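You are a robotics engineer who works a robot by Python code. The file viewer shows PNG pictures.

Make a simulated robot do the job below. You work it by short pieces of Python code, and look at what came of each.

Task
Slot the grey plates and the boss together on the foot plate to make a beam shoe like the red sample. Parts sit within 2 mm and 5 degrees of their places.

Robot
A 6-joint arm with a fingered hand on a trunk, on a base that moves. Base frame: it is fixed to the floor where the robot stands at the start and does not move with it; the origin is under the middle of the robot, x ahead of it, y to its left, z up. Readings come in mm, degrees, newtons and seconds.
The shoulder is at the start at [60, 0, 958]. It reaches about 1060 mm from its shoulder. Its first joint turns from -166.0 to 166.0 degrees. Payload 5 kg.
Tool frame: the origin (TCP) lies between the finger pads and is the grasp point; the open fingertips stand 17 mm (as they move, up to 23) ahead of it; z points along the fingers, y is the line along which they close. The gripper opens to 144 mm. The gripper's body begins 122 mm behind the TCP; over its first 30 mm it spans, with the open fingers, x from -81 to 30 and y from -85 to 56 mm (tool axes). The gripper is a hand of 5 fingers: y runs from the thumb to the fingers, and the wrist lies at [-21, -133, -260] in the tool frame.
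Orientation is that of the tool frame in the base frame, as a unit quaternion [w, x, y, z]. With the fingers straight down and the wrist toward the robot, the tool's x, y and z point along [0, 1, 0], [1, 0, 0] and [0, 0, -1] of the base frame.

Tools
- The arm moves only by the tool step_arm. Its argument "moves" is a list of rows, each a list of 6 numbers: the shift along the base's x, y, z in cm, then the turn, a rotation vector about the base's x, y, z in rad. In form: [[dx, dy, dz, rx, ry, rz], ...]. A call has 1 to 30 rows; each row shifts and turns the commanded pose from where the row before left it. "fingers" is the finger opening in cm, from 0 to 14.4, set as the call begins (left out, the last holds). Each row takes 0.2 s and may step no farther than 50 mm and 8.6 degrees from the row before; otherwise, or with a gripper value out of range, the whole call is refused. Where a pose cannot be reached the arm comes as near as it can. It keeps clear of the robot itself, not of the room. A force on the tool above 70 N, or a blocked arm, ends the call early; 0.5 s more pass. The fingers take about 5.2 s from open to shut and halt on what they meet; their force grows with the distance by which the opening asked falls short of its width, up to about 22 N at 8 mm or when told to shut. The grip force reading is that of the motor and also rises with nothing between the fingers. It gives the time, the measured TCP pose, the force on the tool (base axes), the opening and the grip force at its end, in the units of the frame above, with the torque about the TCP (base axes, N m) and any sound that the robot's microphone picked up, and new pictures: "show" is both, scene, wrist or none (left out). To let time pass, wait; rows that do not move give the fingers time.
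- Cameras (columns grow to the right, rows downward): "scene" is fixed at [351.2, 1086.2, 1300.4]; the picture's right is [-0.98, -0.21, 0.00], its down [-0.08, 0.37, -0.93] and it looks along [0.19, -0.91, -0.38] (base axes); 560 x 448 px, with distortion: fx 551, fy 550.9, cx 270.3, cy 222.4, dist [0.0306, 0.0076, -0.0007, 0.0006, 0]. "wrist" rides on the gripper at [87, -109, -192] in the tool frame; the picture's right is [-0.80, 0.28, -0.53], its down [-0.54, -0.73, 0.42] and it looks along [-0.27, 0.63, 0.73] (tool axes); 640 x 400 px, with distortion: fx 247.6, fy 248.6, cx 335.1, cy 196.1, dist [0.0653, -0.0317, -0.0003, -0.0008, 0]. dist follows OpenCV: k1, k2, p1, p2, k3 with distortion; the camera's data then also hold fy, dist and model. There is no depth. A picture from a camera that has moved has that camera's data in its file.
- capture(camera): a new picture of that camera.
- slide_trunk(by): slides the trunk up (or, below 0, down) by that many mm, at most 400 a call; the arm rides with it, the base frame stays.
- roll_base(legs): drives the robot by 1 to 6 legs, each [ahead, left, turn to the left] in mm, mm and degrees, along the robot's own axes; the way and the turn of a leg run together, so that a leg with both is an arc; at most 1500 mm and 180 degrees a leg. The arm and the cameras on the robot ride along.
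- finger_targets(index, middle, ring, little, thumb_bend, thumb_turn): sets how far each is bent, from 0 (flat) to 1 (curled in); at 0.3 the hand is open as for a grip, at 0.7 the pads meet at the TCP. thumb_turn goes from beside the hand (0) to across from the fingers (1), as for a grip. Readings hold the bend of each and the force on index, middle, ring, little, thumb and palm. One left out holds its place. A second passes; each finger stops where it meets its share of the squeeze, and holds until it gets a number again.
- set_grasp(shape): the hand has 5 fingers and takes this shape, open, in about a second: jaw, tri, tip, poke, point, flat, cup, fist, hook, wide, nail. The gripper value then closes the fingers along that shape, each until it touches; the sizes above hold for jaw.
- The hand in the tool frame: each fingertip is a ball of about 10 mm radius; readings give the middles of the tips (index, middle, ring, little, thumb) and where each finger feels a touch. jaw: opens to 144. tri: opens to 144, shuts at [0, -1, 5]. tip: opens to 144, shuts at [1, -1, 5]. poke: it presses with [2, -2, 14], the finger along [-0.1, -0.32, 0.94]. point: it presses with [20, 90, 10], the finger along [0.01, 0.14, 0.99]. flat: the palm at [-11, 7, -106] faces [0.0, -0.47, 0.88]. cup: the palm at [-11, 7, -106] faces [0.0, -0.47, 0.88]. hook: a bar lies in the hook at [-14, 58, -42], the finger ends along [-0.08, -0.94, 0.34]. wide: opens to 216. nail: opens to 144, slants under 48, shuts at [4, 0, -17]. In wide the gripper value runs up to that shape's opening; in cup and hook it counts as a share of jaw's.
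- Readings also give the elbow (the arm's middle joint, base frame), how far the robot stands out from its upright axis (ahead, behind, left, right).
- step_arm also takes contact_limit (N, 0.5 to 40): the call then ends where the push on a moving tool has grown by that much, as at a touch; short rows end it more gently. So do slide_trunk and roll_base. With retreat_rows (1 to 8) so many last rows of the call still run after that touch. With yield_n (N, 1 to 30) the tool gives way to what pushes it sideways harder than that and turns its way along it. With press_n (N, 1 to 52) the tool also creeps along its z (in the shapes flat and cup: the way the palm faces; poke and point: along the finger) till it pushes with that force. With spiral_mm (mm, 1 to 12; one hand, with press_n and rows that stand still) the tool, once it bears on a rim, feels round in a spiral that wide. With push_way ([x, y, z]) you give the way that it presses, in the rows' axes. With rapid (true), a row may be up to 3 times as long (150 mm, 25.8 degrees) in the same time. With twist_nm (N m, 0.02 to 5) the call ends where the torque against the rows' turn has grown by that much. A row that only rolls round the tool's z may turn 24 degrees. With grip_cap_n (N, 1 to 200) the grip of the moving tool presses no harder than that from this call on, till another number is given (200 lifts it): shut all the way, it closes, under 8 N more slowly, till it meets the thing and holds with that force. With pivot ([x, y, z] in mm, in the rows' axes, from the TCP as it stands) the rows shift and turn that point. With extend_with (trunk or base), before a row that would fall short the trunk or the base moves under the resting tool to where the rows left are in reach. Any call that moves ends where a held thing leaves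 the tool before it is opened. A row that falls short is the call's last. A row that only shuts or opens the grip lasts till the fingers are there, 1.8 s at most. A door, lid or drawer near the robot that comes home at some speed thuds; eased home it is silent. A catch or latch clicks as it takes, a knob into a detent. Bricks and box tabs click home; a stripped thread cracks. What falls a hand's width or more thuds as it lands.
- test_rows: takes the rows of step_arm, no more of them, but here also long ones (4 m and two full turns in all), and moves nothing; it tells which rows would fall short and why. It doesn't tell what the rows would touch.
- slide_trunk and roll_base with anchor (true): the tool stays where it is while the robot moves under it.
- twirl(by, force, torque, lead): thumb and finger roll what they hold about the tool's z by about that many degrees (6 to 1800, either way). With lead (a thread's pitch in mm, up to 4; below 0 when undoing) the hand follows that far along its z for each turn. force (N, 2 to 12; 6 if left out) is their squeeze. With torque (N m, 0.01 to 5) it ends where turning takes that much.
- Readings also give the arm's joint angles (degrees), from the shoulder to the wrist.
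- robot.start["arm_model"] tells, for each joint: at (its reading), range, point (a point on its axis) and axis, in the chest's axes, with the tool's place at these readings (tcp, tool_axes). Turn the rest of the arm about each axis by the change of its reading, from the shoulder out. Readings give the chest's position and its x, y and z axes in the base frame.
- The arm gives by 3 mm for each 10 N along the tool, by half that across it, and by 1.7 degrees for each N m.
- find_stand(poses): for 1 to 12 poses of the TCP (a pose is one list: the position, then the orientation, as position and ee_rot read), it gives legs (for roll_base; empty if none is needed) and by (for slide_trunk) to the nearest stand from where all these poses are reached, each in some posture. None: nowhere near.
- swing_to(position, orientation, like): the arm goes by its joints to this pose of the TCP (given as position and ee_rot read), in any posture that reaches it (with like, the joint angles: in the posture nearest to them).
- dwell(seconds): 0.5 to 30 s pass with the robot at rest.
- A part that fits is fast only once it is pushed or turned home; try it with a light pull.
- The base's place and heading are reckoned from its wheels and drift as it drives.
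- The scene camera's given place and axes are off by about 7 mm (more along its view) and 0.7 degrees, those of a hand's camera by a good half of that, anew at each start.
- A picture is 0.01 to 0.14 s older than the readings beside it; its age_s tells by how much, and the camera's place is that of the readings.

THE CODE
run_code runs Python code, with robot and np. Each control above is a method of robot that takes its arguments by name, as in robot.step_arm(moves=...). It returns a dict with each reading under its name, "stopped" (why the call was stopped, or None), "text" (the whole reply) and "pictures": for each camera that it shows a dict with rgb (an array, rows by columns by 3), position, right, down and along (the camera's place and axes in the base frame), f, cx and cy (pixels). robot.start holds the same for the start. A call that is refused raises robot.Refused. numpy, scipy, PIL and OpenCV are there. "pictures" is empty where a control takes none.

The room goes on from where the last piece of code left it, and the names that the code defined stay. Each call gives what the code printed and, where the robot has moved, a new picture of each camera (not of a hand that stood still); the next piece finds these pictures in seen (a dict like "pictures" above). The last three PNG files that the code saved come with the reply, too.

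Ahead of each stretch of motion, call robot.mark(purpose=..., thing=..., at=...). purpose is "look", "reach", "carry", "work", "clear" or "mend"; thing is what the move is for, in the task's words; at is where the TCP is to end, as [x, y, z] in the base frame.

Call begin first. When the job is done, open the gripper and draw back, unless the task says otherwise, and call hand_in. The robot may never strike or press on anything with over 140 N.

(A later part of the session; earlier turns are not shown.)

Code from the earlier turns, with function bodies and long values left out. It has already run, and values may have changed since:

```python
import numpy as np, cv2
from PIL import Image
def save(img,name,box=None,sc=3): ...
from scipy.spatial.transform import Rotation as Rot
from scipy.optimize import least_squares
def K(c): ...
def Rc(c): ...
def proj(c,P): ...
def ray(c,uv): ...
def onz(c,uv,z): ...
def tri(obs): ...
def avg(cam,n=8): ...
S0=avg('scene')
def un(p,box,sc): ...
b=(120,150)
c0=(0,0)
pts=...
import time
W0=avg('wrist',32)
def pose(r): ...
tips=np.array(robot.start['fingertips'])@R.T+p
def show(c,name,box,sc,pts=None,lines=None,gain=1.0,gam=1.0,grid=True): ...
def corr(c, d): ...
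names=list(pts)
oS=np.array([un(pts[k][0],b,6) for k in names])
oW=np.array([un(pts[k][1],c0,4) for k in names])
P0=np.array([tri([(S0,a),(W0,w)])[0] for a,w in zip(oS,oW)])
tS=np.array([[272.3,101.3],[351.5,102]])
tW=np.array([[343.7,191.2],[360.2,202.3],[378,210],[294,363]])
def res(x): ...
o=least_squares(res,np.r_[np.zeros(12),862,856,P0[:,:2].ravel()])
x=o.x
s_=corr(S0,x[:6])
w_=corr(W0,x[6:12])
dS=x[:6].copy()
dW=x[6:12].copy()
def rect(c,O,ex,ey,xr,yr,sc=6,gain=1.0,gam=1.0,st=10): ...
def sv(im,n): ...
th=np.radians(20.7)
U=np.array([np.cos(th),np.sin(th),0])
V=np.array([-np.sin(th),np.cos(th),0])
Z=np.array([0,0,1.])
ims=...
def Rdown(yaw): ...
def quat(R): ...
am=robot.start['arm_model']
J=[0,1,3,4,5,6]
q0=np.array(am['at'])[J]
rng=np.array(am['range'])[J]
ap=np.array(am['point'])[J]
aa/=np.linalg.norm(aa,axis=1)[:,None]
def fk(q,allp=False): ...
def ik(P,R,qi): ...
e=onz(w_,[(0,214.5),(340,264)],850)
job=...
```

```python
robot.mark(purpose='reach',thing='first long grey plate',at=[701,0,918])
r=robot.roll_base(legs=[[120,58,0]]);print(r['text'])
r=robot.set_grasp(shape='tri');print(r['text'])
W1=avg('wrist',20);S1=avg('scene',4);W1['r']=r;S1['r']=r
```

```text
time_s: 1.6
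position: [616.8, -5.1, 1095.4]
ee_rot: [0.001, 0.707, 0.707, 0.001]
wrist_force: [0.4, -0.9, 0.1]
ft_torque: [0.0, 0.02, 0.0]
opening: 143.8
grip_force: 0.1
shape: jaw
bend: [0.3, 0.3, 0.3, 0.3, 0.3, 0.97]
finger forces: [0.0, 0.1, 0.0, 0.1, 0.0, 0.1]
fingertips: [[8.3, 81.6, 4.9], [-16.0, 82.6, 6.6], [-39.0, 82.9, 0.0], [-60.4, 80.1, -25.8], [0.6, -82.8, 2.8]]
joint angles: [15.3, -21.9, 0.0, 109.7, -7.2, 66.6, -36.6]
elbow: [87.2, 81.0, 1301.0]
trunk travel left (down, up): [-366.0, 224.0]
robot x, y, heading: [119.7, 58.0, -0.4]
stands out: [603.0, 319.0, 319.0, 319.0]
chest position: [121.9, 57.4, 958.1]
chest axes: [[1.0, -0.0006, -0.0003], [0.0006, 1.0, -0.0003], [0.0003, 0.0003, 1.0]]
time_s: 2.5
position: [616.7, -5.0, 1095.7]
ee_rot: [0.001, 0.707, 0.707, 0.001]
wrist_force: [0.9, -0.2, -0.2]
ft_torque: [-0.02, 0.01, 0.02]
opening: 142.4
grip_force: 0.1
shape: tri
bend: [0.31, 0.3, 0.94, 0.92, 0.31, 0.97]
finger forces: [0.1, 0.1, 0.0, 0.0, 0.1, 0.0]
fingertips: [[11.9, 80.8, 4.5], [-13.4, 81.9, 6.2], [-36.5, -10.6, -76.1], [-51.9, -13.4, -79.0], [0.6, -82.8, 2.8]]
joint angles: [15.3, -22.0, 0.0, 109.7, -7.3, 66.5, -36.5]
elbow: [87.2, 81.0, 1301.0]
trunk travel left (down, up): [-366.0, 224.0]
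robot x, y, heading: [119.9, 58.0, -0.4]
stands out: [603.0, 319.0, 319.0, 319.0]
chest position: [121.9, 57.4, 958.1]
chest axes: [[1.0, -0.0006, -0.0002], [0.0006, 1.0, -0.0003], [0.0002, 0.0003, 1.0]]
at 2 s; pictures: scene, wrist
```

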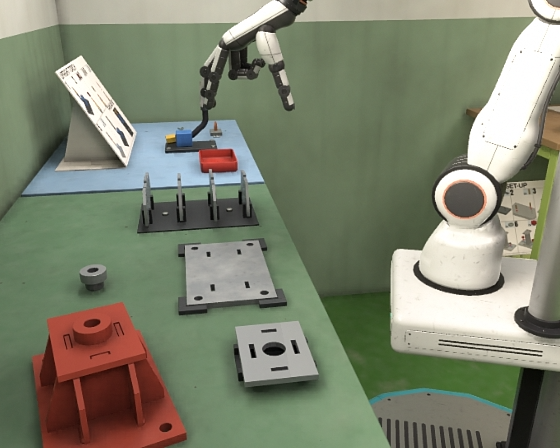

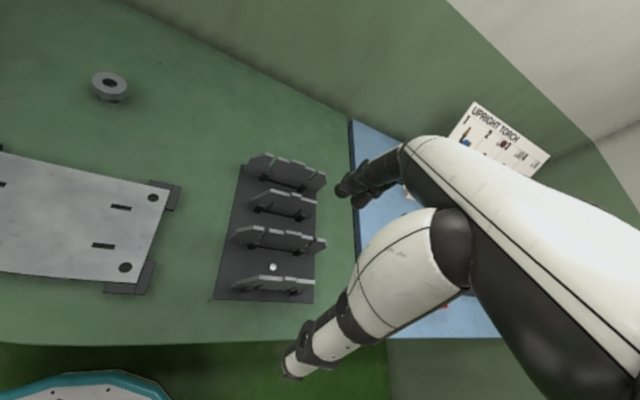

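```python
last=r
def brief(r):
    print({k:r.get(k) for k in ['stopped','time_s','position','wrist_force','ft_torque','opening','grip_force','finger forces']})
    p,R=pose(r);print(' yaw %.2f'%np.degrees(np.arctan2(R[1,1],R[0,1])),'z.U %.2f z.V %.2f'%(np.degrees(R[:,2]@U),np.degrees(R[:,2]@V)),'tips',[r['fingertips'][i] for i in(0,1,4)])
    known=('time_s','position','ee_rot','wrist_force','ft_torque','opening','grip_force','shape','bend','finger forces','fingertips','joint angles','elbow','trunk travel','robot x','stands out','chest')
    for l in r['text'].splitlines():
        if not l.startswith(known):print('  >',l)
def step(rows,**k):
    global last
    last=robot.step_arm(moves=[[float(v) for v in r_] for r_ in rows],**k);brief(last);return last
def mkrows(wps,R1=None,n=None,vmax=35,wmax=6.5,rfrac=(0,1),rad=25):
    p0,R0=pose(last);W=[p0]+[np.array(w,float) for w in wps]
    path=[W[0]]
    for i in range(1,len(W)-1):
        a,b_,c=W[i-1],W[i],W[i+1];ra=min(rad,np.linalg.norm(b_-a)/2);rc=min(rad,np.linalg.norm(c-b_)/2)
        A=b_+(a-b_)/np.linalg.norm(a-b_)*ra;C=b_+(c-b_)/np.linalg.norm(c-b_)*rc
        path+=[(1-t)**2*A+2*t*(1-t)*b_+t*t*C for t in np.linspace(0,1,12)]
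    path=np.array(path+[W[-1]]);s=np.r_[0,np.cumsum(np.linalg.norm(np.diff(path,axis=0),axis=1))]
    rv=np.zeros(3) if R1 is None else Rot.from_matrix(R1@R0.T).as_rotvec()
    if n is None:n=int(min(30,max(2,np.ceil(1.5*s[-1]/vmax),np.ceil(1.5*np.degrees(np.linalg.norm(rv))/wmax/(rfrac[1]-rfrac[0])))))
    t=np.linspace(0,1,n+1);u=3*t*t-2*t**3
    P=np.array([np.interp(u*s[-1],s,path[:,i]) for i in range(3)]).T
    w=np.clip((u-rfrac[0])/(rfrac[1]-rfrac[0]),0,1)
    return np.c_[np.diff(P,axis=0)/10,np.outer(np.diff(w),rv)]
def snap(n=16):
    w=avg('wrist',n);s=avg('scene',3);w['r']=last;s['r']=last;return w,s
robot.mark(purpose='reach',thing='far long grey plate',at=[832,50,918])
step(mkrows([[828,48,990]],Rdown(20.7),n=17),fingers=4.0)
W2,S2=snap()
```

```text
{'stopped': None, 'time_s': 7.0, 'position': [828.4, 46.9, 988.6], 'wrist_force': [0.1, 0.0, -0.4], 'ft_torque': [-0.03, -0.01, 0.01], 'opening': 38.1, 'grip_force': 0.1, 'finger forces': [0.0, 0.1, 0.0, 0.0, 0.0, 0.0]}
 yaw 20.62 z.U -0.25 z.V -0.04 tips [[12.0, 29.9, 5.8], [-12.6, 29.8, 5.1], [-0.5, -30.9, 4.4]]
  > joints allow a turn about the tool's z of: [130.0, -80.0]
at 7 s; pictures: scene, wrist
```

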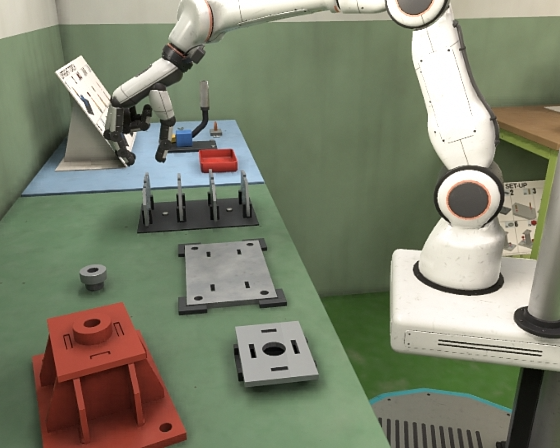

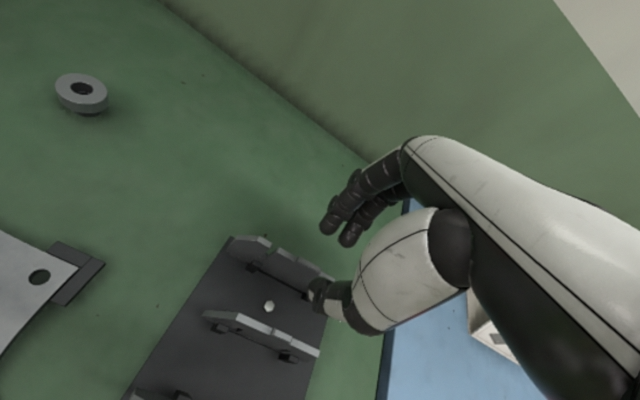

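```python
from scipy.ndimage import map_coordinates, gaussian_filter
PR={};SG={};X={}
def addp(k,v,s):
    X[k]=np.atleast_1d(np.array(v,float)).copy();PR[k]=X[k].copy();SG[k]=np.broadcast_to(np.array(s,float),X[k].shape).copy()
addp('dS',np.zeros(6),[7,7,10,.7,.7,.7]);X['dS']=dS.copy()
addp('dW',np.zeros(6),[5,5,6,.5,.5,.5]);X['dW']=dW.copy()
addp('foot',[595.4,269.1,860.9,20.7],[20,20,20,5]);addp('footd',[70,110,28,63,3.5,11,52,93,7],[1,1,1,1,.5,.5,1,1,.5])
addp('rack',[734.3,13,853.7,20.7,124,83.7],[20,20,20,5,3,3])
addp('webd',[79,61,48,41.5,3.5,15,7,70,35,3],[1,2,3,1,.5,1,1,2,2,.3]);addp('ribd',[62,44,18,10],[2,2,4,1])
for k,(a,b_) in dict(webF=(832.3,50.4),webN=(700.9,1.2),ribF=(766.8,26),ribN=(636.2,-23.4)).items(): addp(k,[a,b_,933,20.7,0,0],[20,20,20,3,2,.3])
addp('boss',[796.3,356,882.8,20,8],[20,20,20,3,3])
addp('top',[463,516,886,20.7],[30,30,30,5]);addp('topd',[44,58,3.6,15.8,10.8,13],[3,3,1,1,1,2])
def box2(cx,cy,a,b): return np.array([[cx-a,cy-b],[cx+a,cy-b],[cx+a,cy+b],[cx-a,cy+b]])
def circ(cx,cy,r,n=24): t=np.arange(n)*2*np.pi/n;return np.c_[cx+r*np.cos(t),cy+r*np.sin(t)]
def Rz(a): a=np.radians(a);c,s=np.cos(a),np.sin(a);return np.array([[c,-s,0],[s,c,0],[0,0,1.]])
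def Rx(a): a=np.radians(a);c,s=np.cos(a),np.sin(a);return np.array([[1,0,0],[0,c,-s],[0,s,c]])
def Ry(a): a=np.radians(a);c,s=np.cos(a),np.sin(a);return np.array([[c,0,s],[0,1,0],[-s,0,c]])
def Rp(p): return Rz(p[3])@Ry(p[4])@Rx(p[5])  # local x normal, y along, z up; p4 lean (top toward +x), p5 roll in plane
def sym(h): h=np.array(h,float);return np.r_[h,h[::-1]*[-1,1]]
def webpoly(X):
    L,Lt,hs,n,nw,tw,th_,H,nd,t=X['webd'];s=X['footd'][3]
    return sym([(s-10.3,-H),(s-10.3,-H-7),(s+10.3,-H-7),(s+10.3,-H),(L,-H),(L,-70+hs),(Lt,0),(n+nw,0),(n+nw,-nd),(n-nw,-nd),(n-nw,0),(tw,0),(tw,th_)])
def ribpoly(X):
    L,Lt,hs,tw=X['ribd'];_,_,_,_,nw,_,th_,H,nd,t=X['webd'];n=X['footd'][2]
    return sym([(n-nw,-H),(n-nw,-nd),(n+nw,-nd),(n+nw,-H),(L,-H),(L,-70+hs),(Lt,0),(tw,0),(tw,th_)])
def prism(k,X):
    # loops, origin, axes(ex,ey,en), (w0,w1)
    p=X[k]
    if k.startswith('foot'):
        d=X['footd'];L=[box2(0,0,d[0],d[1])]+[box2(i*d[2],j*d[3],d[4],d[5]) for i in(-1,1) for j in(-1,1)]+[circ(i*d[6],j*d[7],d[8]) for i in(-1,1) for j in(-1,1)]
        return L,p[:3],Rz(p[3]),(0,)
    if k=='rack': return [box2(0,0,p[4],p[5])],p[:3],Rz(p[3]),(0,)
    if k.startswith('boss'): return [circ(0,0,X['boss'][3],40),circ(0,0,X['boss'][4])],p[:3],np.eye(3),(0,)
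    if k.startswith('top'):
        d=X['topd'];L=[box2(0,0,d[0],d[1]),circ(0,0,d[5],32)]+[box2(i*X['footd'][2],0,d[2],d[3]) for i in(-1,1)]+[box2(0,i*X['webd'][3],d[4],d[2]) for i in(-1,1)]
        return L,p[:3],(Rp(p) if len(p)>4 else Rz(p[3])),(0,)
    t=X['webd'][9];return [webpoly(X) if k.startswith('web') else ribpoly(X)],p[:3],Rp(p)[:,[1,2,0]],(-t,t)
def edges(k,X):
    L,O,A,ws=prism(k,X);a=np.vstack(L);b=np.vstack([np.roll(l,-1,0) for l in L]);o=np.ones((len(a),1))
    E0=[np.c_[a,o*w] for w in ws];E1=[np.c_[b,o*w] for w in ws]
    if len(ws)==2:E0.append(E0[0]);E1.append(E0[1])
    return np.vstack(E0)@A.T+O,np.vstack(E1)@A.T+O
def inside(L,q):
    a=np.vstack(L);b=np.vstack([np.roll(l,-1,0) for l in L]);x=q[:,0:1];y=q[:,1:2]
    with np.errstate(all='ignore'): c=((a[:,1]>y)!=(b[:,1]>y))&(x<(b[:,0]-a[:,0])*(y-a[:,1])/(b[:,1]-a[:,1])+a[:,0])
    return c.sum(1)%2==1
def visible(P,C,objs):
    v=np.ones(len(P),bool);D=C-P;D/=np.linalg.norm(D,axis=1)[:,None]
    for k in objs:
        L,O,A,ws=prism(k,X);p=(P-O)@A;d=D@A
        for w in (np.linspace(ws[0]+.1,ws[1]-.1,7) if len(ws)==2 else ([-.1,-4,-8] if k.startswith('top') else [-.1])):
            t=(w-p[:,2])/d[:,2];v&=~((t>.05)&inside(L,p[:,:2]+t[:,None]*d[:,:2]))
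    return v
VW={}
def addv(k,c,kind,objs,mask=None,sg=None):
    VW[k]=dict(c=c,kind=kind,objs=objs,mask=mask or [],obs={})
    if kind=='dW': addp('v'+k,np.zeros(6),sg if sg is not None else [.3,.3,.3,.06,.06,.06])
def cam(k,X_=None):
    X_=X_ or X;v=VW[k];return corr(v['c'],X_[v['kind']]+X_.get('v'+k,0))
def samples(k,o,sp=2.0,end=1.5):
    v=VW[k];c=cam(k);A,B=edges(o,X);ok=(((A-c['position'])@c['along']>60)&((B-c['position'])@c['along']>60))
    dd=np.linalg.norm((A+B)/2-c['position'],axis=1)
    l=np.minimum(np.linalg.norm(proj(c,B)-proj(c,A),axis=1),2.5*c['f']*np.linalg.norm(B-A,axis=1)/dd);I=[];T=[]
    L3=np.linalg.norm(B-A,axis=1)
    for i in np.where(ok)[0]:
        if L3[i]<3.6 and not o[:3] in('web','rib'): ts=[.5]
        elif l[i]<2*end+.3: continue
        else: n=int((l[i]-2*end)/sp)+1;ts=.5+(np.arange(n)-(n-1)/2)*sp/l[i]
        I+=[i]*len(ts);T+=list(ts)
    I=np.array(I,int);T=np.array(T)
    if not len(I):return I,T,np.zeros((0,2)),np.zeros((0,2))
    P=A[I]+(B[I]-A[I])*T[:,None];uv=proj(c,P);tg=proj(c,P+(B[I]-A[I])*1e-3)-uv;tg/=np.linalg.norm(tg,axis=1)[:,None]+1e-12
    H,Wd=c['rgb'].shape[:2];Pc=(P-c['position'])@Rc(c).T
    m=visible(P,c['position'],v['objs']+v.get('occ',[]))&(uv[:,0]>4)&(uv[:,0]<Wd-5)&(uv[:,1]>4)&(uv[:,1]<H-5)&(np.hypot(Pc[:,0],Pc[:,1])/Pc[:,2]<1.55)
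    for poly in v['mask']: m&=~inside([np.array(poly,float)],uv)
    return I[m],T[m],uv[m],np.c_[-tg[:,1],tg[:,0]][m]
def measure(k,win=2.5,thr=3.0,objs=None):
    v=VW[k];img=v['c']['rgb'].astype(float)
    for o in objs or v['objs']:
        I,T,uv,n=samples(k,o)
        if not len(I): v['obs'].pop(o,None);continue
        s=np.arange(-win-1,win+1.01,.1);tg=np.c_[n[:,1],-n[:,0]];pr=0
        for a in(-.7,0,.7):
            q=uv[:,None]+n[:,None]*s[None,:,None]+a*tg[:,None]
            pr=pr+np.stack([map_coordinates(img[...,ch],[q[...,1],q[...,0]],order=3,mode='nearest') for ch in range(3)],-1)/3
        g=np.linalg.norm(pr[:,10:]-pr[:,:-10],axis=2)/1.732;ss=s[5:-5]
        pk=np.zeros_like(g,bool);pk[:,1:-1]=(g[:,1:-1]>g[:,:-2])&(g[:,1:-1]>=g[:,2:]);pk&=(g>thr)&(abs(ss)<=win)
        sc=np.where(pk,np.sqrt(g)*np.exp(-.5*(ss/(win*.6))**2),0);j=sc.argmax(1);m=sc.max(1)>0
        w=np.clip(g[np.arange(len(j)),j]/12,.3,1)
        v['obs'][o]=(I[m],T[m],(uv+n*ss[j][:,None])[m],n[m],w[m])
def vres(k,X_,E=None):
    c=cam(k,X_);out={};E={} if E is None else E
    for o,(I,T,m,n,w) in VW[k]['obs'].items():
        if not len(I):continue
        if o not in E:E[o]=edges(o,X_)
        A,B=E[o];out[o]=((proj(c,A[I]+(B[I]-A[I])*T[:,None])-m)*n).sum(1)*w
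    return out
def solve(keys,views,sig=.6,cov=False):
    def unp(x):
        X_=dict(X);i=0
        for k in keys:X_[k]=x[i:i+len(X[k])];i+=len(X[k])
        return X_
    def f(x):
        X_=unp(x);E={};r=np.concatenate([np.zeros(0)]+[a for k in views for a in vres(k,X_,E).values()])
        r=np.sign(r)*.35*np.sqrt(np.log1p((r/.35)**2))/sig
        ex=[((proj(cam(k,X_),fn(X_))-uv)/sg).ravel() for k in views for fn,uv,sg in VW[k].get('pts',[])]
        return np.concatenate([r]+ex+[(X_[k]-PR[k])/SG[k] for k in keys])
    x0=np.concatenate([X[k] for k in keys])
    o=least_squares(lambda d:f(x0+d-1),np.ones(len(x0)),diff_step=1e-5,x_scale='jac',max_nfev=15);X.update({k:v.copy() for k,v in unp(x0+o.x-1).items()})
    sd=unp(np.sqrt(np.diag(np.linalg.inv(o.jac.T@o.jac))))
    if cov:
        for k in keys:print(k,X[k],'+-',sd[k])
        for k in views:print(k,{o:(len(a),round(float(np.median(abs(a))),2)) for o,a in vres(k,X).items()})
def over(k,name,box,sc,gain=1.,gam=1.,objs=None):
    c=cam(k);show(c,name,box,sc,gain=gain,gam=gam);im=np.array(Image.open(name))
    for o in objs or VW[k]['objs']:
        for q in samples(k,o,1.0,.2)[2]: cv2.circle(im,(int(((q[0]-box[0]+.5)*sc-.5)*16),int(((q[1]-box[1]+.5)*sc-.5)*16)),14,(255,40,40),-1,cv2.LINE_AA,4)
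    sv(im,name)
ALL=['foot','rack','webF','webN','ribF','ribN','boss']
hand_open=[(330,185),(405,130),(640,130),(640,400),(275,400),(280,350),(345,280)]
addv('S0',S0,'dS',ALL+['top']);addv('W0',W0,'dW',ALL,[hand_open],[2,2,2,.2,.2,.2]);addv('W1',W1,'dW',ALL,[hand_open]);addv('W2',W2,'dW',ALL,[[(312,225),(405,130),(640,130),(640,400),(330,400),(328,320),(304,312),(304,275),(345,270)]])
VW['S0']['pts']=[(lambda X_,t=tips[[0,4]].copy():t,tS,1.5)]
over('W1','a.png',(0,60,340,320),4,1.4);over('W2','b.png',(0,60,360,400),3.5,1.6)
```

```text
at 7 s; pictures: a.png, b.png
```

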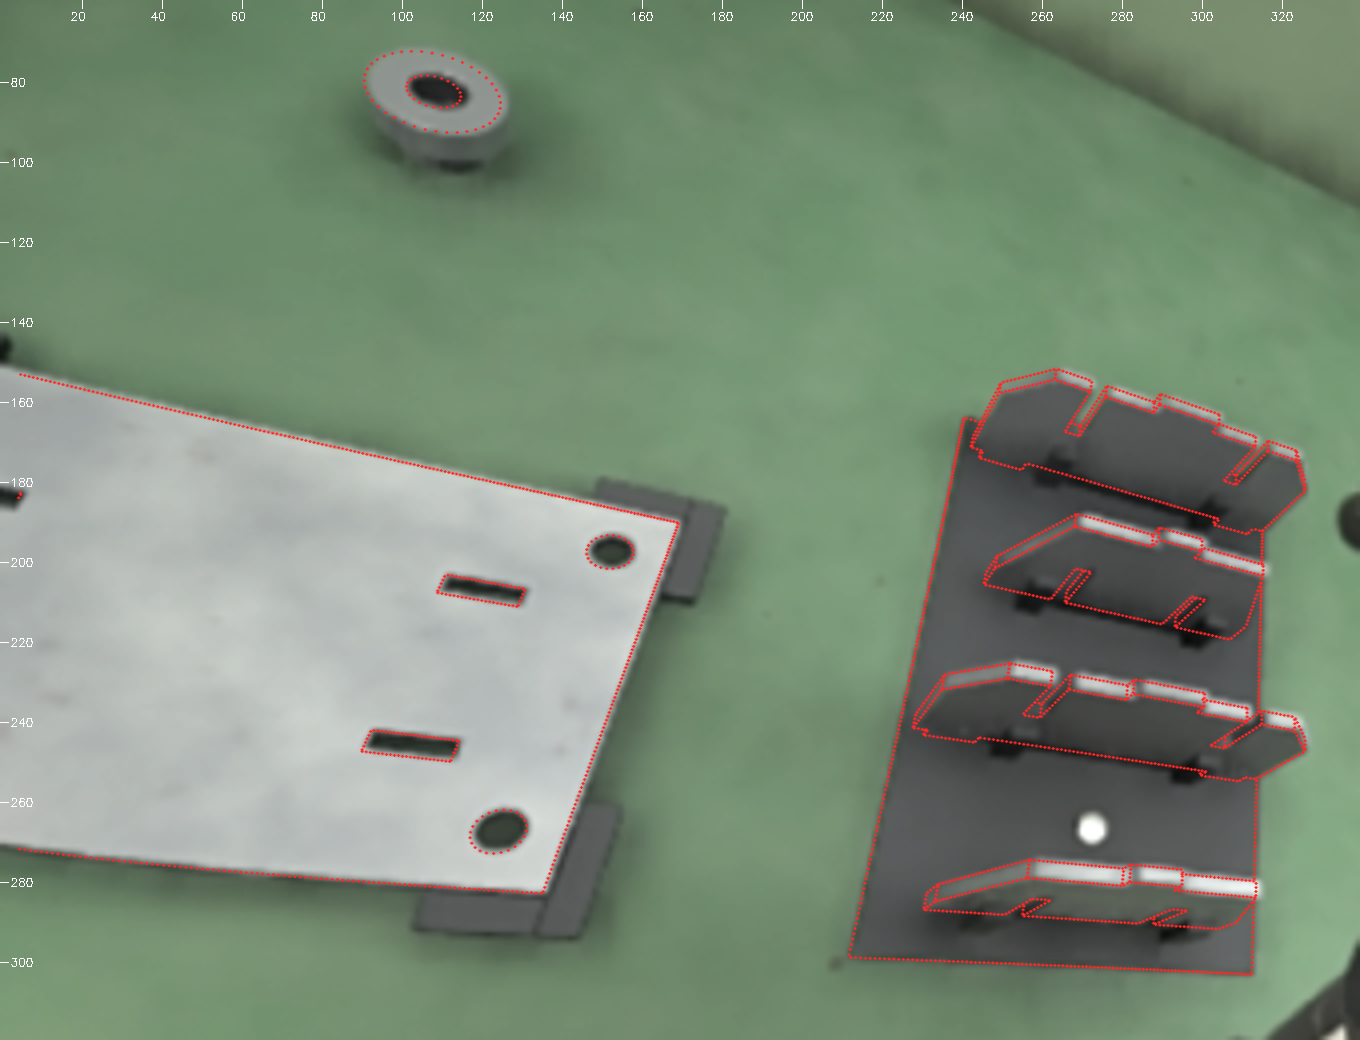

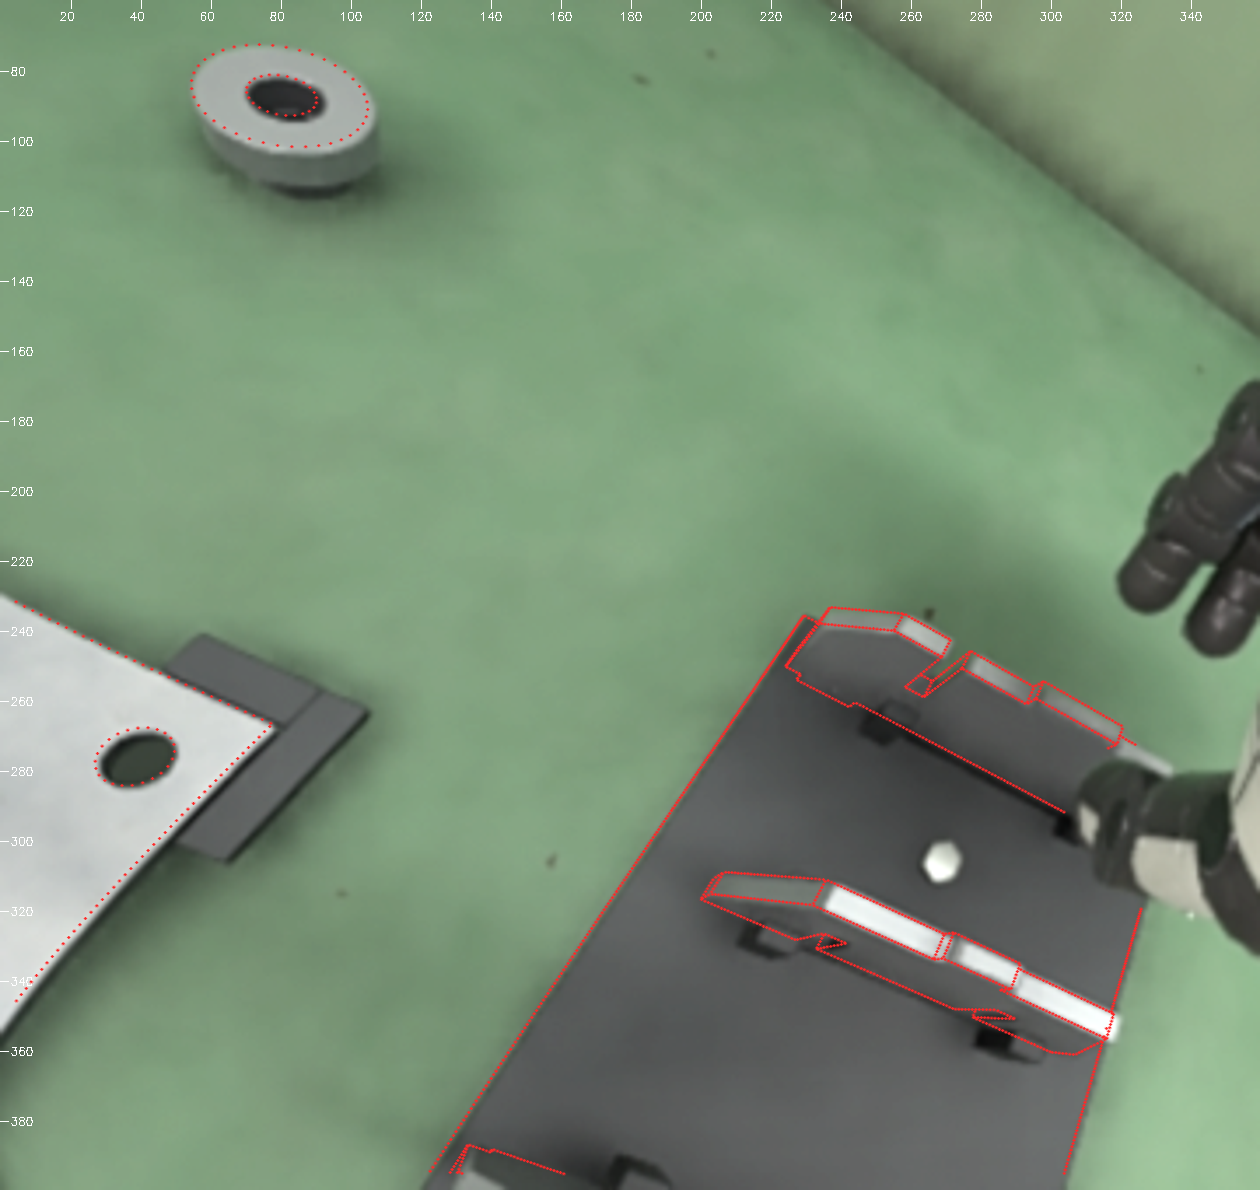

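```python
views=['S0','W0','W1','W2']
keys=['dS','dW','vW0','vW1','vW2','footd','webd','ribd','topd']+ALL+['top']
t=time.time()
for win in(3,2,1.5):
    for k in views:measure(k,win)
    solve(keys,views,cov=(win==1.5));print(time.time()-t)
over('S0','a.png',(130,160,330,400),6,1.2);over('W2','b.png',(190,220,350,370),7,1.8)
```

```text
6.578474044799805
12.420397758483887
dS [ 2.29  1.97  3.34 -0.43  0.4   0.4 ] +- [2.91 2.1  2.43 0.06 0.18 0.1 ]
dW [ 0.93 -5.15  0.47  0.13  0.23  0.12] +- [2.13 2.03 1.92 0.14 0.12 0.16]
vW0 [ 1.22 -0.12  0.46  0.01 -0.05  0.05] +- [0.88 0.77 0.65 0.08 0.09 0.06]
vW1 [-0.03  0.01  0.01  0.   -0.   -0.06] +- [0.28 0.29 0.28 0.05 0.05 0.05]
vW2 [ 0.01 -0.02 -0.02 -0.    0.01  0.05] +- [0.29 0.29 0.28 0.05 0.05 0.05]
footd [ 70.16 109.85  27.93  62.78   2.89  10.99  51.98  92.71   6.56] +- [0.23 0.35 0.12 0.29 0.09 0.21 0.19 0.3  0.07]
webd [79.32 61.11 44.59 41.62  3.51 14.66  6.94 70.55 34.29  3.06] +- [0.3  0.44 0.7  0.21 0.14 0.4  0.24 0.47 0.85 0.04]
ribd [63.55 43.8  12.77  9.92] +- [0.5  0.26 1.64 0.24]
topd [44.81 59.7   3.28 15.34 10.57 15.2 ] +- [0.29 0.38 0.14 0.49 0.48 0.21]
foot [594.45 266.57 859.7   20.56] +- [1.39 2.   2.19 0.19]
rack [732.79   9.68 853.06  20.54 125.07  85.02] +- [1.97 2.52 2.22 0.19 0.43 0.32]
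webF [830.5   47.13 934.21  20.2   -0.2   -0.08] +- [2.03 2.46 2.14 0.23 0.23 0.21]
webN [700.14  -2.17 934.23  20.49  -0.11  -0.01] +- [1.91 2.53 2.16 0.22 0.23 0.22]
ribF [765.71  22.28 933.93  20.51  -0.15  -0.08] +- [1.96 2.49 2.14 0.21 0.17 0.21]
ribN [634.69 -27.02 934.87  20.54  -0.19   0.04] +- [1.89 2.59 2.18 0.24 0.22 0.26]
boss [795.75 352.96 881.11  20.91   8.63] +- [1.66 1.89 2.17 0.11 0.12]
top [465.47 498.69 873.97  20.43] +- [1.48 3.52 3.   0.25]
S0 {'foot': (254, 0.09), 'rack': (126, 0.15), 'webF': (82, 0.26), 'webN': (82, 0.28), 'ribF': (94, 0.22), 'ribN': (79, 0.29), 'boss': (64, 0.1), 'top': (216, 0.1)}
W0 {'foot': (358, 0.1), 'rack': (128, 0.14), 'webF': (119, 0.2), 'webN': (144, 0.19), 'ribF': (112, 0.19), 'ribN': (115, 0.1), 'boss': (64, 0.16)}
W1 {'foot': (273, 0.1), 'rack': (162, 0.15), 'webF': (134, 0.19), 'webN': (149, 0.11), 'ribF': (110, 0.1), 'ribN': (126, 0.19), 'boss': (64, 0.18)}
W2 {'foot': (63, 0.12), 'rack': (141, 0.09), 'webF': (160, 0.13), 'webN': (14, 0.09), 'ribF': (205, 0.11), 'boss': (64, 0.2)}
16.89041256904602
at 7 s; pictures: a.png, b.png
```

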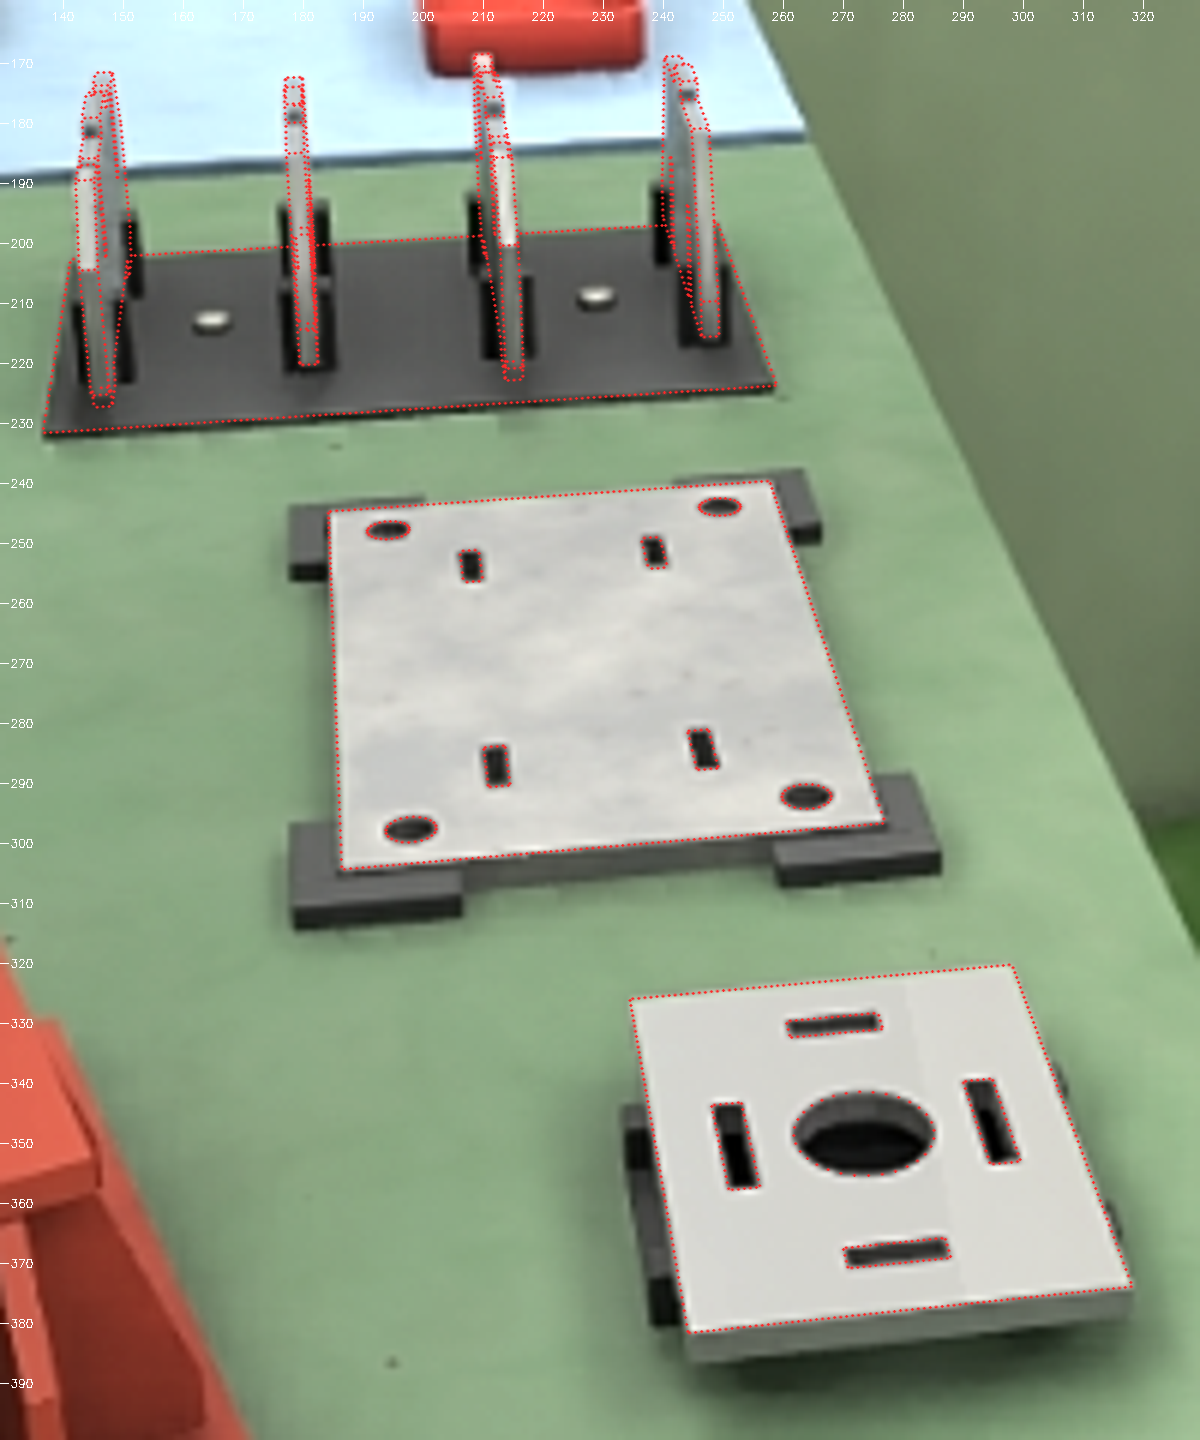

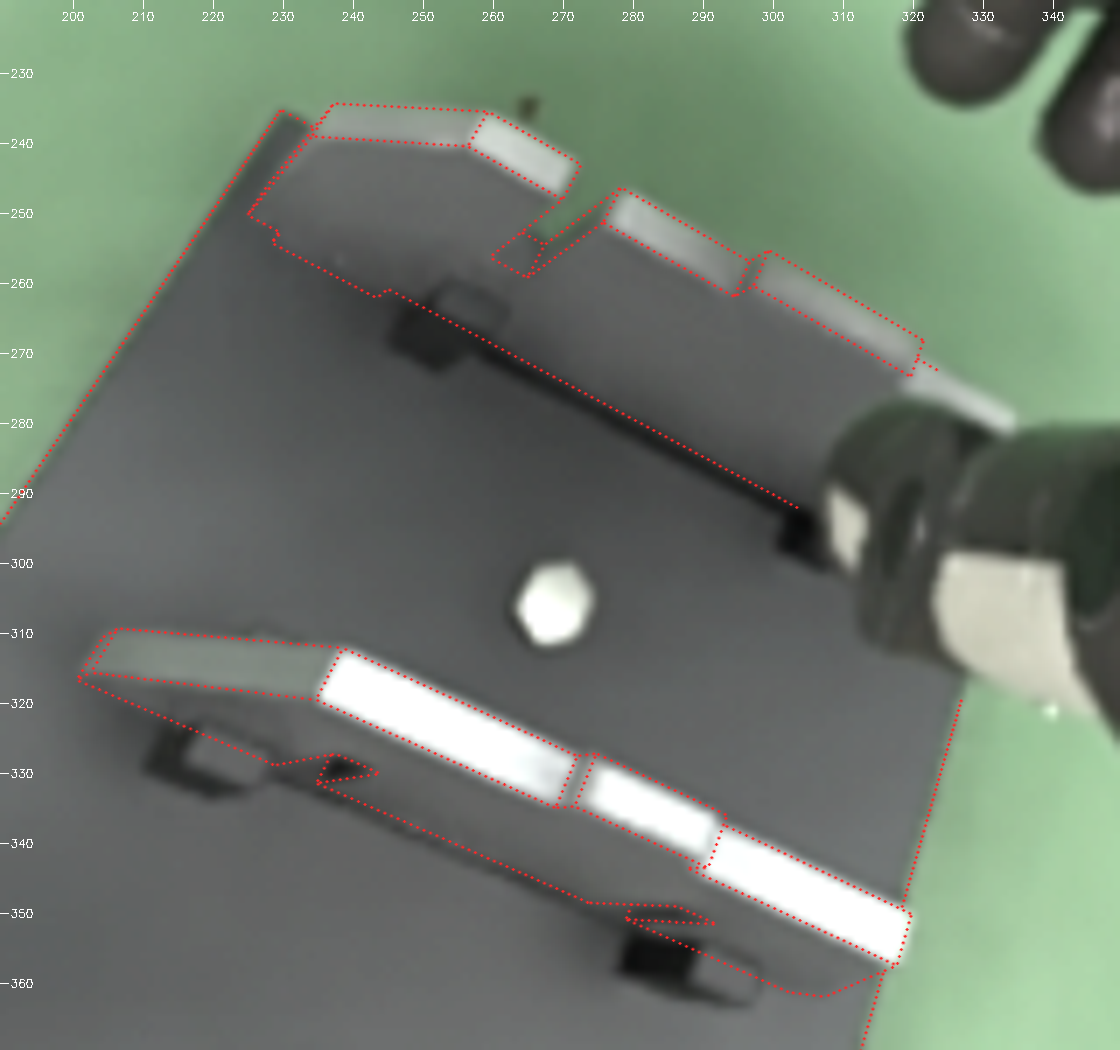

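```python
def wtips(r): p,R=pose(r);return np.array(r['fingertips'])@R.T+p
print(proj(cam('W2'),wtips(W2['r'])),proj(cam('W0'),tips),proj(cam('W1'),wtips(W1['r'])))
def rings(c,P,rad=10):
    return [proj(c,q+rad*(np.outer(np.cos(tt),e1)+np.outer(np.sin(tt),np.cross(d,e1)))) for q in P for d in [(q-c['position'])/np.linalg.norm(q-c['position'])] for e1 in [np.cross(d,Z)/np.linalg.norm(np.cross(d,Z))] for tt in [np.linspace(0,2*np.pi,30)]]
c=corr(S2,X['dS']);show(c,'a.png',(95,60,200,200),8,lines=rings(c,wtips(S2['r'])[[0,1,4]]),gam=.7)
c=cam('W2');show(c,'b.png',(290,190,400,335),8,lines=rings(c,wtips(S2['r'])[[0,1,4]]),gam=.6)
```

```text
[[327.75 224.54]
 [347.01 236.47]
 [423.68 261.91]
 [453.14 272.14]
 [319.31 287.51]] [[343.07 189.54]
 [358.71 200.94]
 [377.12 208.95]
 [406.34 212.1 ]
 [293.27 357.83]] [[340.66 187.99]
 [357.16 199.86]
 [422.49 265.47]
 [440.99 278.51]
 [293.64 357.67]]
at 7 s; pictures: a.png, b.png
```

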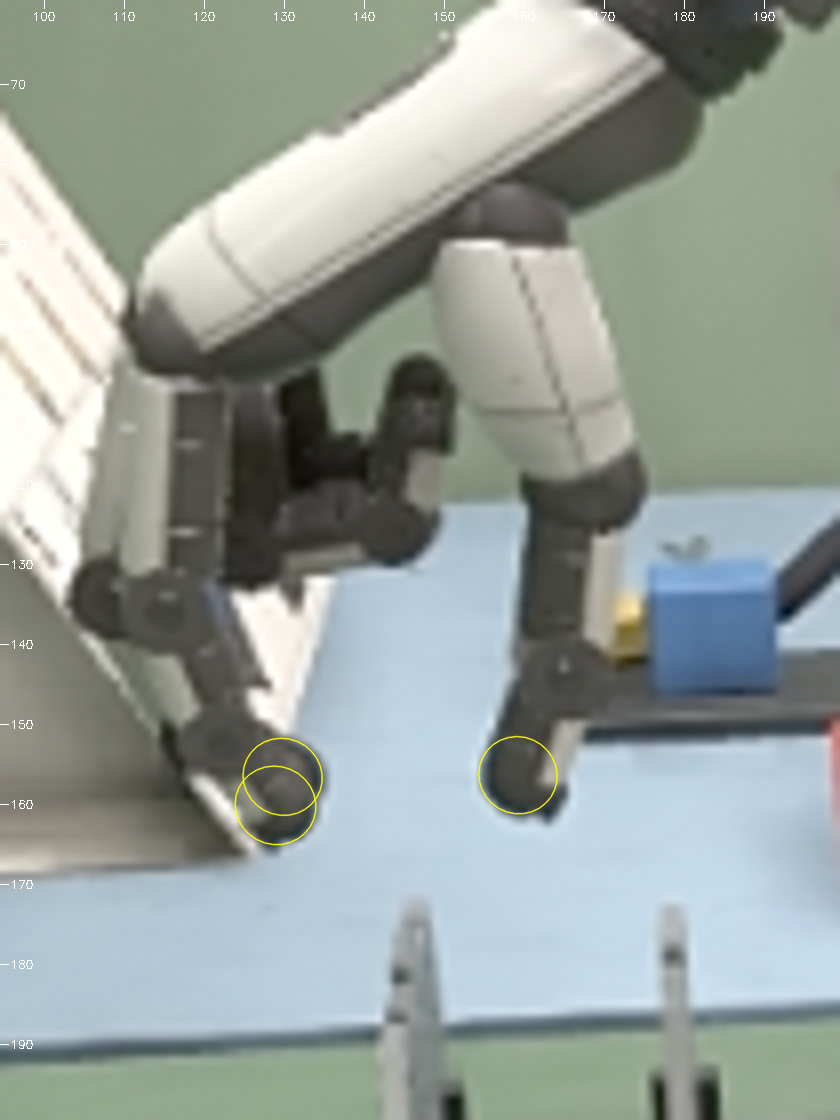

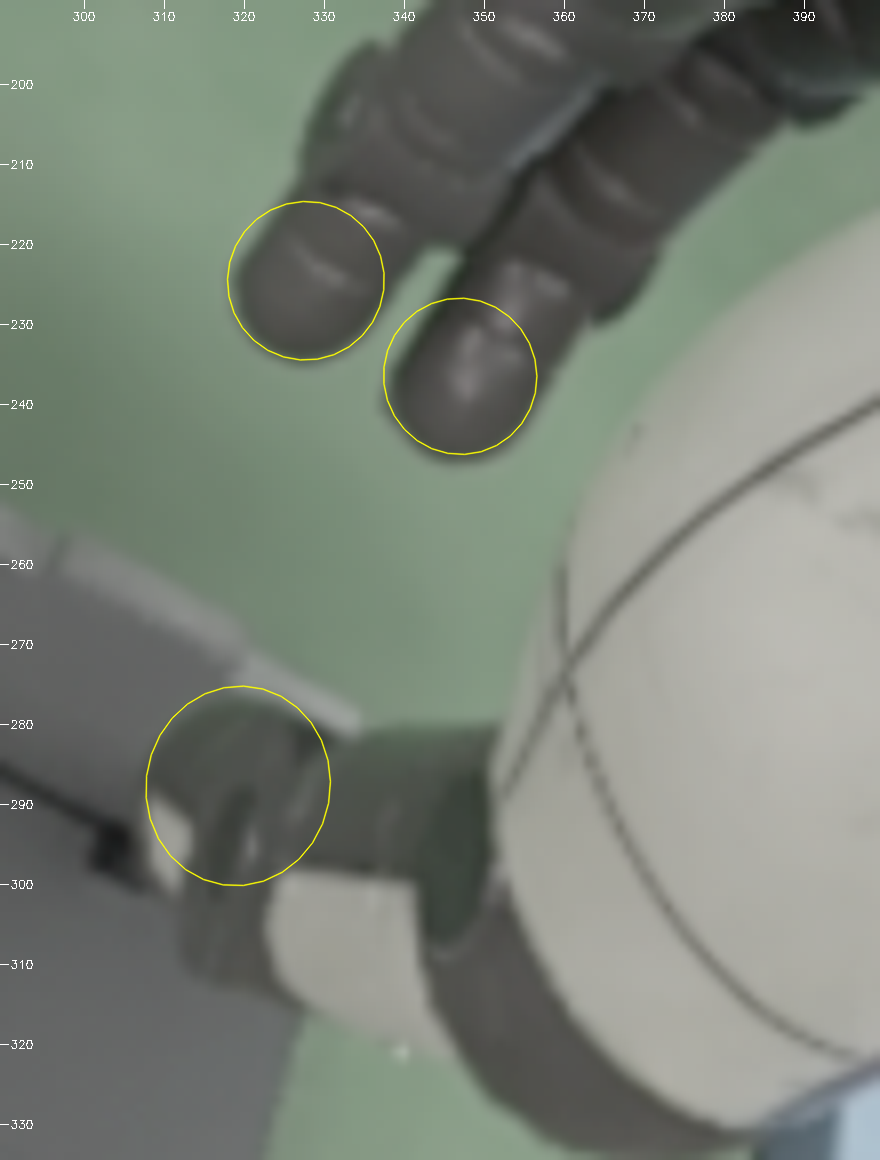

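```python
VW['W2']['pts']=[(lambda X_,t=wtips(W2['r'])[[0,1,4]]:t,np.array([[327.6,225.6],[346.4,237.9],[319.3,289.3]]),.7)]
VW['W0']['pts']=[]
addv('S2',S2,'dS',[]);VW['S2']['pts']=[(lambda X_,t=wtips(S2['r'])[[0,4]]:t,np.array([[129.0,160.1],[159.5,156.5]]),.7)]
views.append('S2');solve(keys,views)
for k in ['dS','dW']+ALL+['top']:print(k,X[k])
yw=X['foot'][3];U=Rz(yw)[:,0];V=Rz(yw)[:,1]
G=X['webF'][:3]+[0,0,-18]+0.5*U
robot.mark(purpose='reach',thing='far long grey plate',at=G.tolist())
step(mkrows([G],Rdown(20.45),n=5),fingers=2.2)
W3,S3=snap()
```

```text
dS [ 2.58  1.64  3.19 -0.42  0.34  0.38]
dW [ 1.07 -6.29  0.45  0.15  0.21  0.07]
foot [594.95 267.1  860.28  20.62]
rack [733.54  10.38 853.63  20.6  125.03  85.02]
webF [831.18  47.96 934.82  20.27  -0.19  -0.08]
webN [700.91  -1.48 934.86  20.56  -0.09  -0.01]
ribF [766.43  23.05 934.55  20.57  -0.14  -0.09]
ribN [635.51 -26.39 935.49  20.6   -0.18   0.04]
boss [796.1  353.65 881.69  20.9    8.62]
top [465.81 498.89 874.45  20.48]
{'stopped': None, 'time_s': 8.3, 'position': [829.8, 49.7, 918.3], 'wrist_force': [0.0, 0.1, 0.2], 'ft_torque': [0.03, 0.01, 0.01], 'opening': 21.3, 'grip_force': 0.0, 'finger forces': [0.0, 0.0, 0.0, 0.0, 0.0, 0.1]}
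 yaw 20.62 z.U 0.03 z.V 0.16 tips [[11.9, 20.5, 6.2], [-12.3, 22.2, 5.7], [-0.6, -22.2, 4.3]]
  > joints allow a turn about the tool's z of: [150.0, -90.0]
at 8 s; pictures: scene, wrist
```

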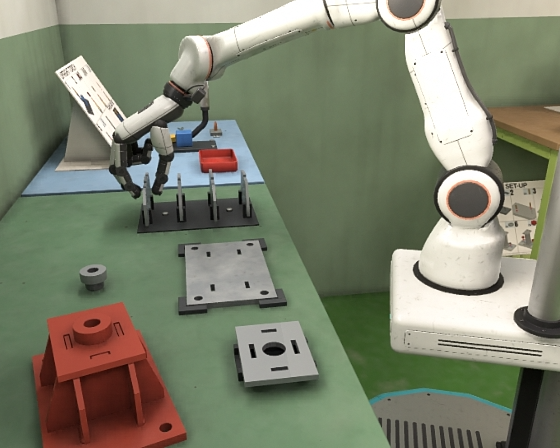

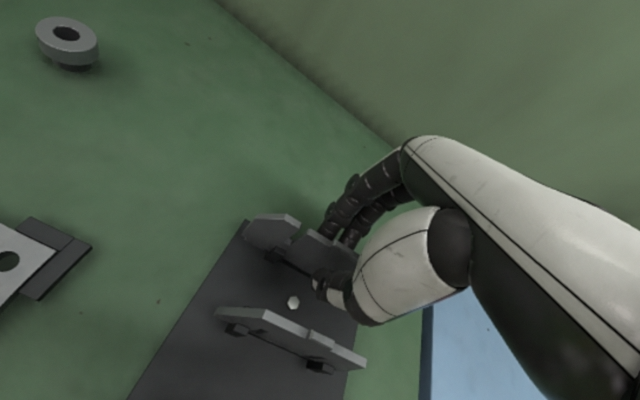

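```python
hand_shut=[(314,232),(316,222),(405,130),(640,130),(640,400),(372,400),(372,330),(328,312),(308,300),(309,268),(322,264),(350,262),(350,250),(334,244)]
addv('W3',W3,'dW',ALL,[hand_shut]);views.append('W3');keys.append('vW3')
for win in(2.5,1.5):
    for k in views:measure(k,win if k=='W3' else 1.5)
    solve(keys,views)
for k in ['dS','dW','vW1','vW2','vW3']+ALL+['top']:print(k,X[k])
p,R=pose(last);print('web in tool',R.T@(X['webF'][:3]-p))
over('W3','b.png',(200,200,380,390),6,1.8)
```

```text
dS [ 1.21  2.73  2.4  -0.4   0.42  0.41]
dW [ 0.62 -7.53 -0.02 -0.02  0.29  0.03]
vW1 [-0.05  0.08 -0.01 -0.01 -0.01 -0.04]
vW2 [ 0.14  0.3   0.34 -0.02  0.03  0.03]
vW3 [-0.12 -0.41 -0.32  0.03 -0.01  0.01]
foot [595.05 267.4  859.7   20.52]
rack [733.5    9.91 853.05  20.5  125.2   85.29]
webF [831.41  47.63 934.32  20.24  -0.1   -0.1 ]
webN [700.86  -1.73 934.73  20.46   0.08  -0.01]
ribF [766.48  22.8  934.23  20.45   0.16  -0.05]
ribN [635.38 -26.56 935.25  20.5   -0.03   0.02]
boss [796.49 353.52 880.98  20.88   8.7 ]
top [466.19 499.37 873.64  20.39]
web in tool [ -2.46   0.79 -16.03]
at 8 s; pictures: b.png
```

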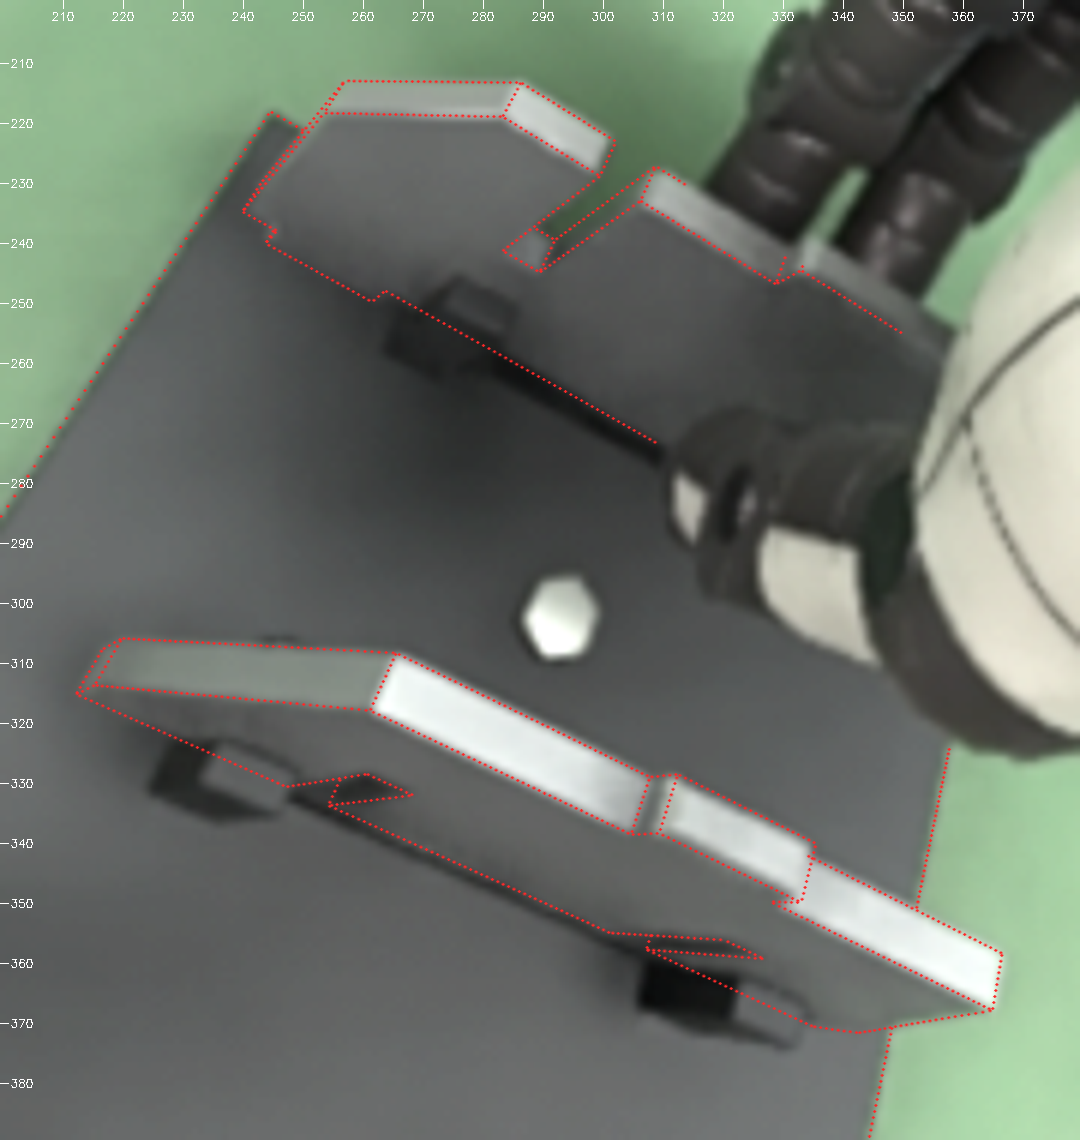

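```python
def row(d,rv=(0,0,0)): return list(np.array(d,float)/10)+list(rv)
O6=[0]*6
step([row(-2*V+1.1*U-2*Z)]+[O6]*5,fingers=0)
print(last['text'])
```

```text
{'stopped': None, 'time_s': 9.9, 'position': [832.8, 47.1, 915.9], 'wrist_force': [0.5, -0.1, 0.7], 'ft_torque': [-0.01, 0.0, 0.02], 'opening': 1.9, 'grip_force': 22.1, 'finger forces': [9.5, 9.8, 0.0, 0.0, 19.4, 0.1]}
 yaw 20.62 z.U 0.09 z.V 0.07 tips [[11.8, 10.9, 4.2], [-13.1, 10.4, 4.8], [-0.2, -11.0, 4.3]]
  > mean force: [0.11, -0.2, -0.1]
  > touch: [[11.9, 3.0, 5.7], [-12.8, 2.9, 5.1], -, -, [0.4, -3.6, 4.4]]
  > joints allow a turn about the tool's z of: [150.0, -90.0]
time_s: 9.9
position: [832.8, 47.1, 915.9]
ee_rot: [0.0, 0.569, 0.822, 0.001]
wrist_force: [0.5, -0.1, 0.7]
mean force: [0.11, -0.2, -0.1]
ft_torque: [-0.01, 0.0, 0.02]
opening: 1.9
grip_force: 22.1
shape: tri
bend: [0.7, 0.7, 0.98, 0.99, 0.7, 1.0]
finger forces: [9.5, 9.8, 0.0, 0.0, 19.4, 0.1]
fingertips: [[11.8, 10.9, 4.2], [-13.1, 10.4, 4.8], [-35.5, -10.3, -86.0], [-50.6, -10.1, -95.5], [-0.2, -11.0, 4.3]]
touch: [[11.9, 3.0, 5.7], [-12.8, 2.9, 5.1], -, -, [0.4, -3.6, 4.4]]
joint angles: [8.1, 16.8, 0.0, 94.0, 15.8, 45.2, -57.5]
elbow: [317.9, 38.2, 1285.5]
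joints allow a turn about the tool's z of: [150.0, -90.0]
trunk travel left (down, up): [-366.0, 224.0]
robot x, y, heading: [119.8, 58.0, -0.4]
stands out: [784.0, 319.0, 319.0, 319.0]
chest position: [123.4, 56.0, 956.4]
chest axes: [[1.0, -0.0006, -0.0013], [0.0006, 1.0, -0.0003], [0.0013, 0.0003, 1.0]]
at 10 s; pictures: scene, wrist
```

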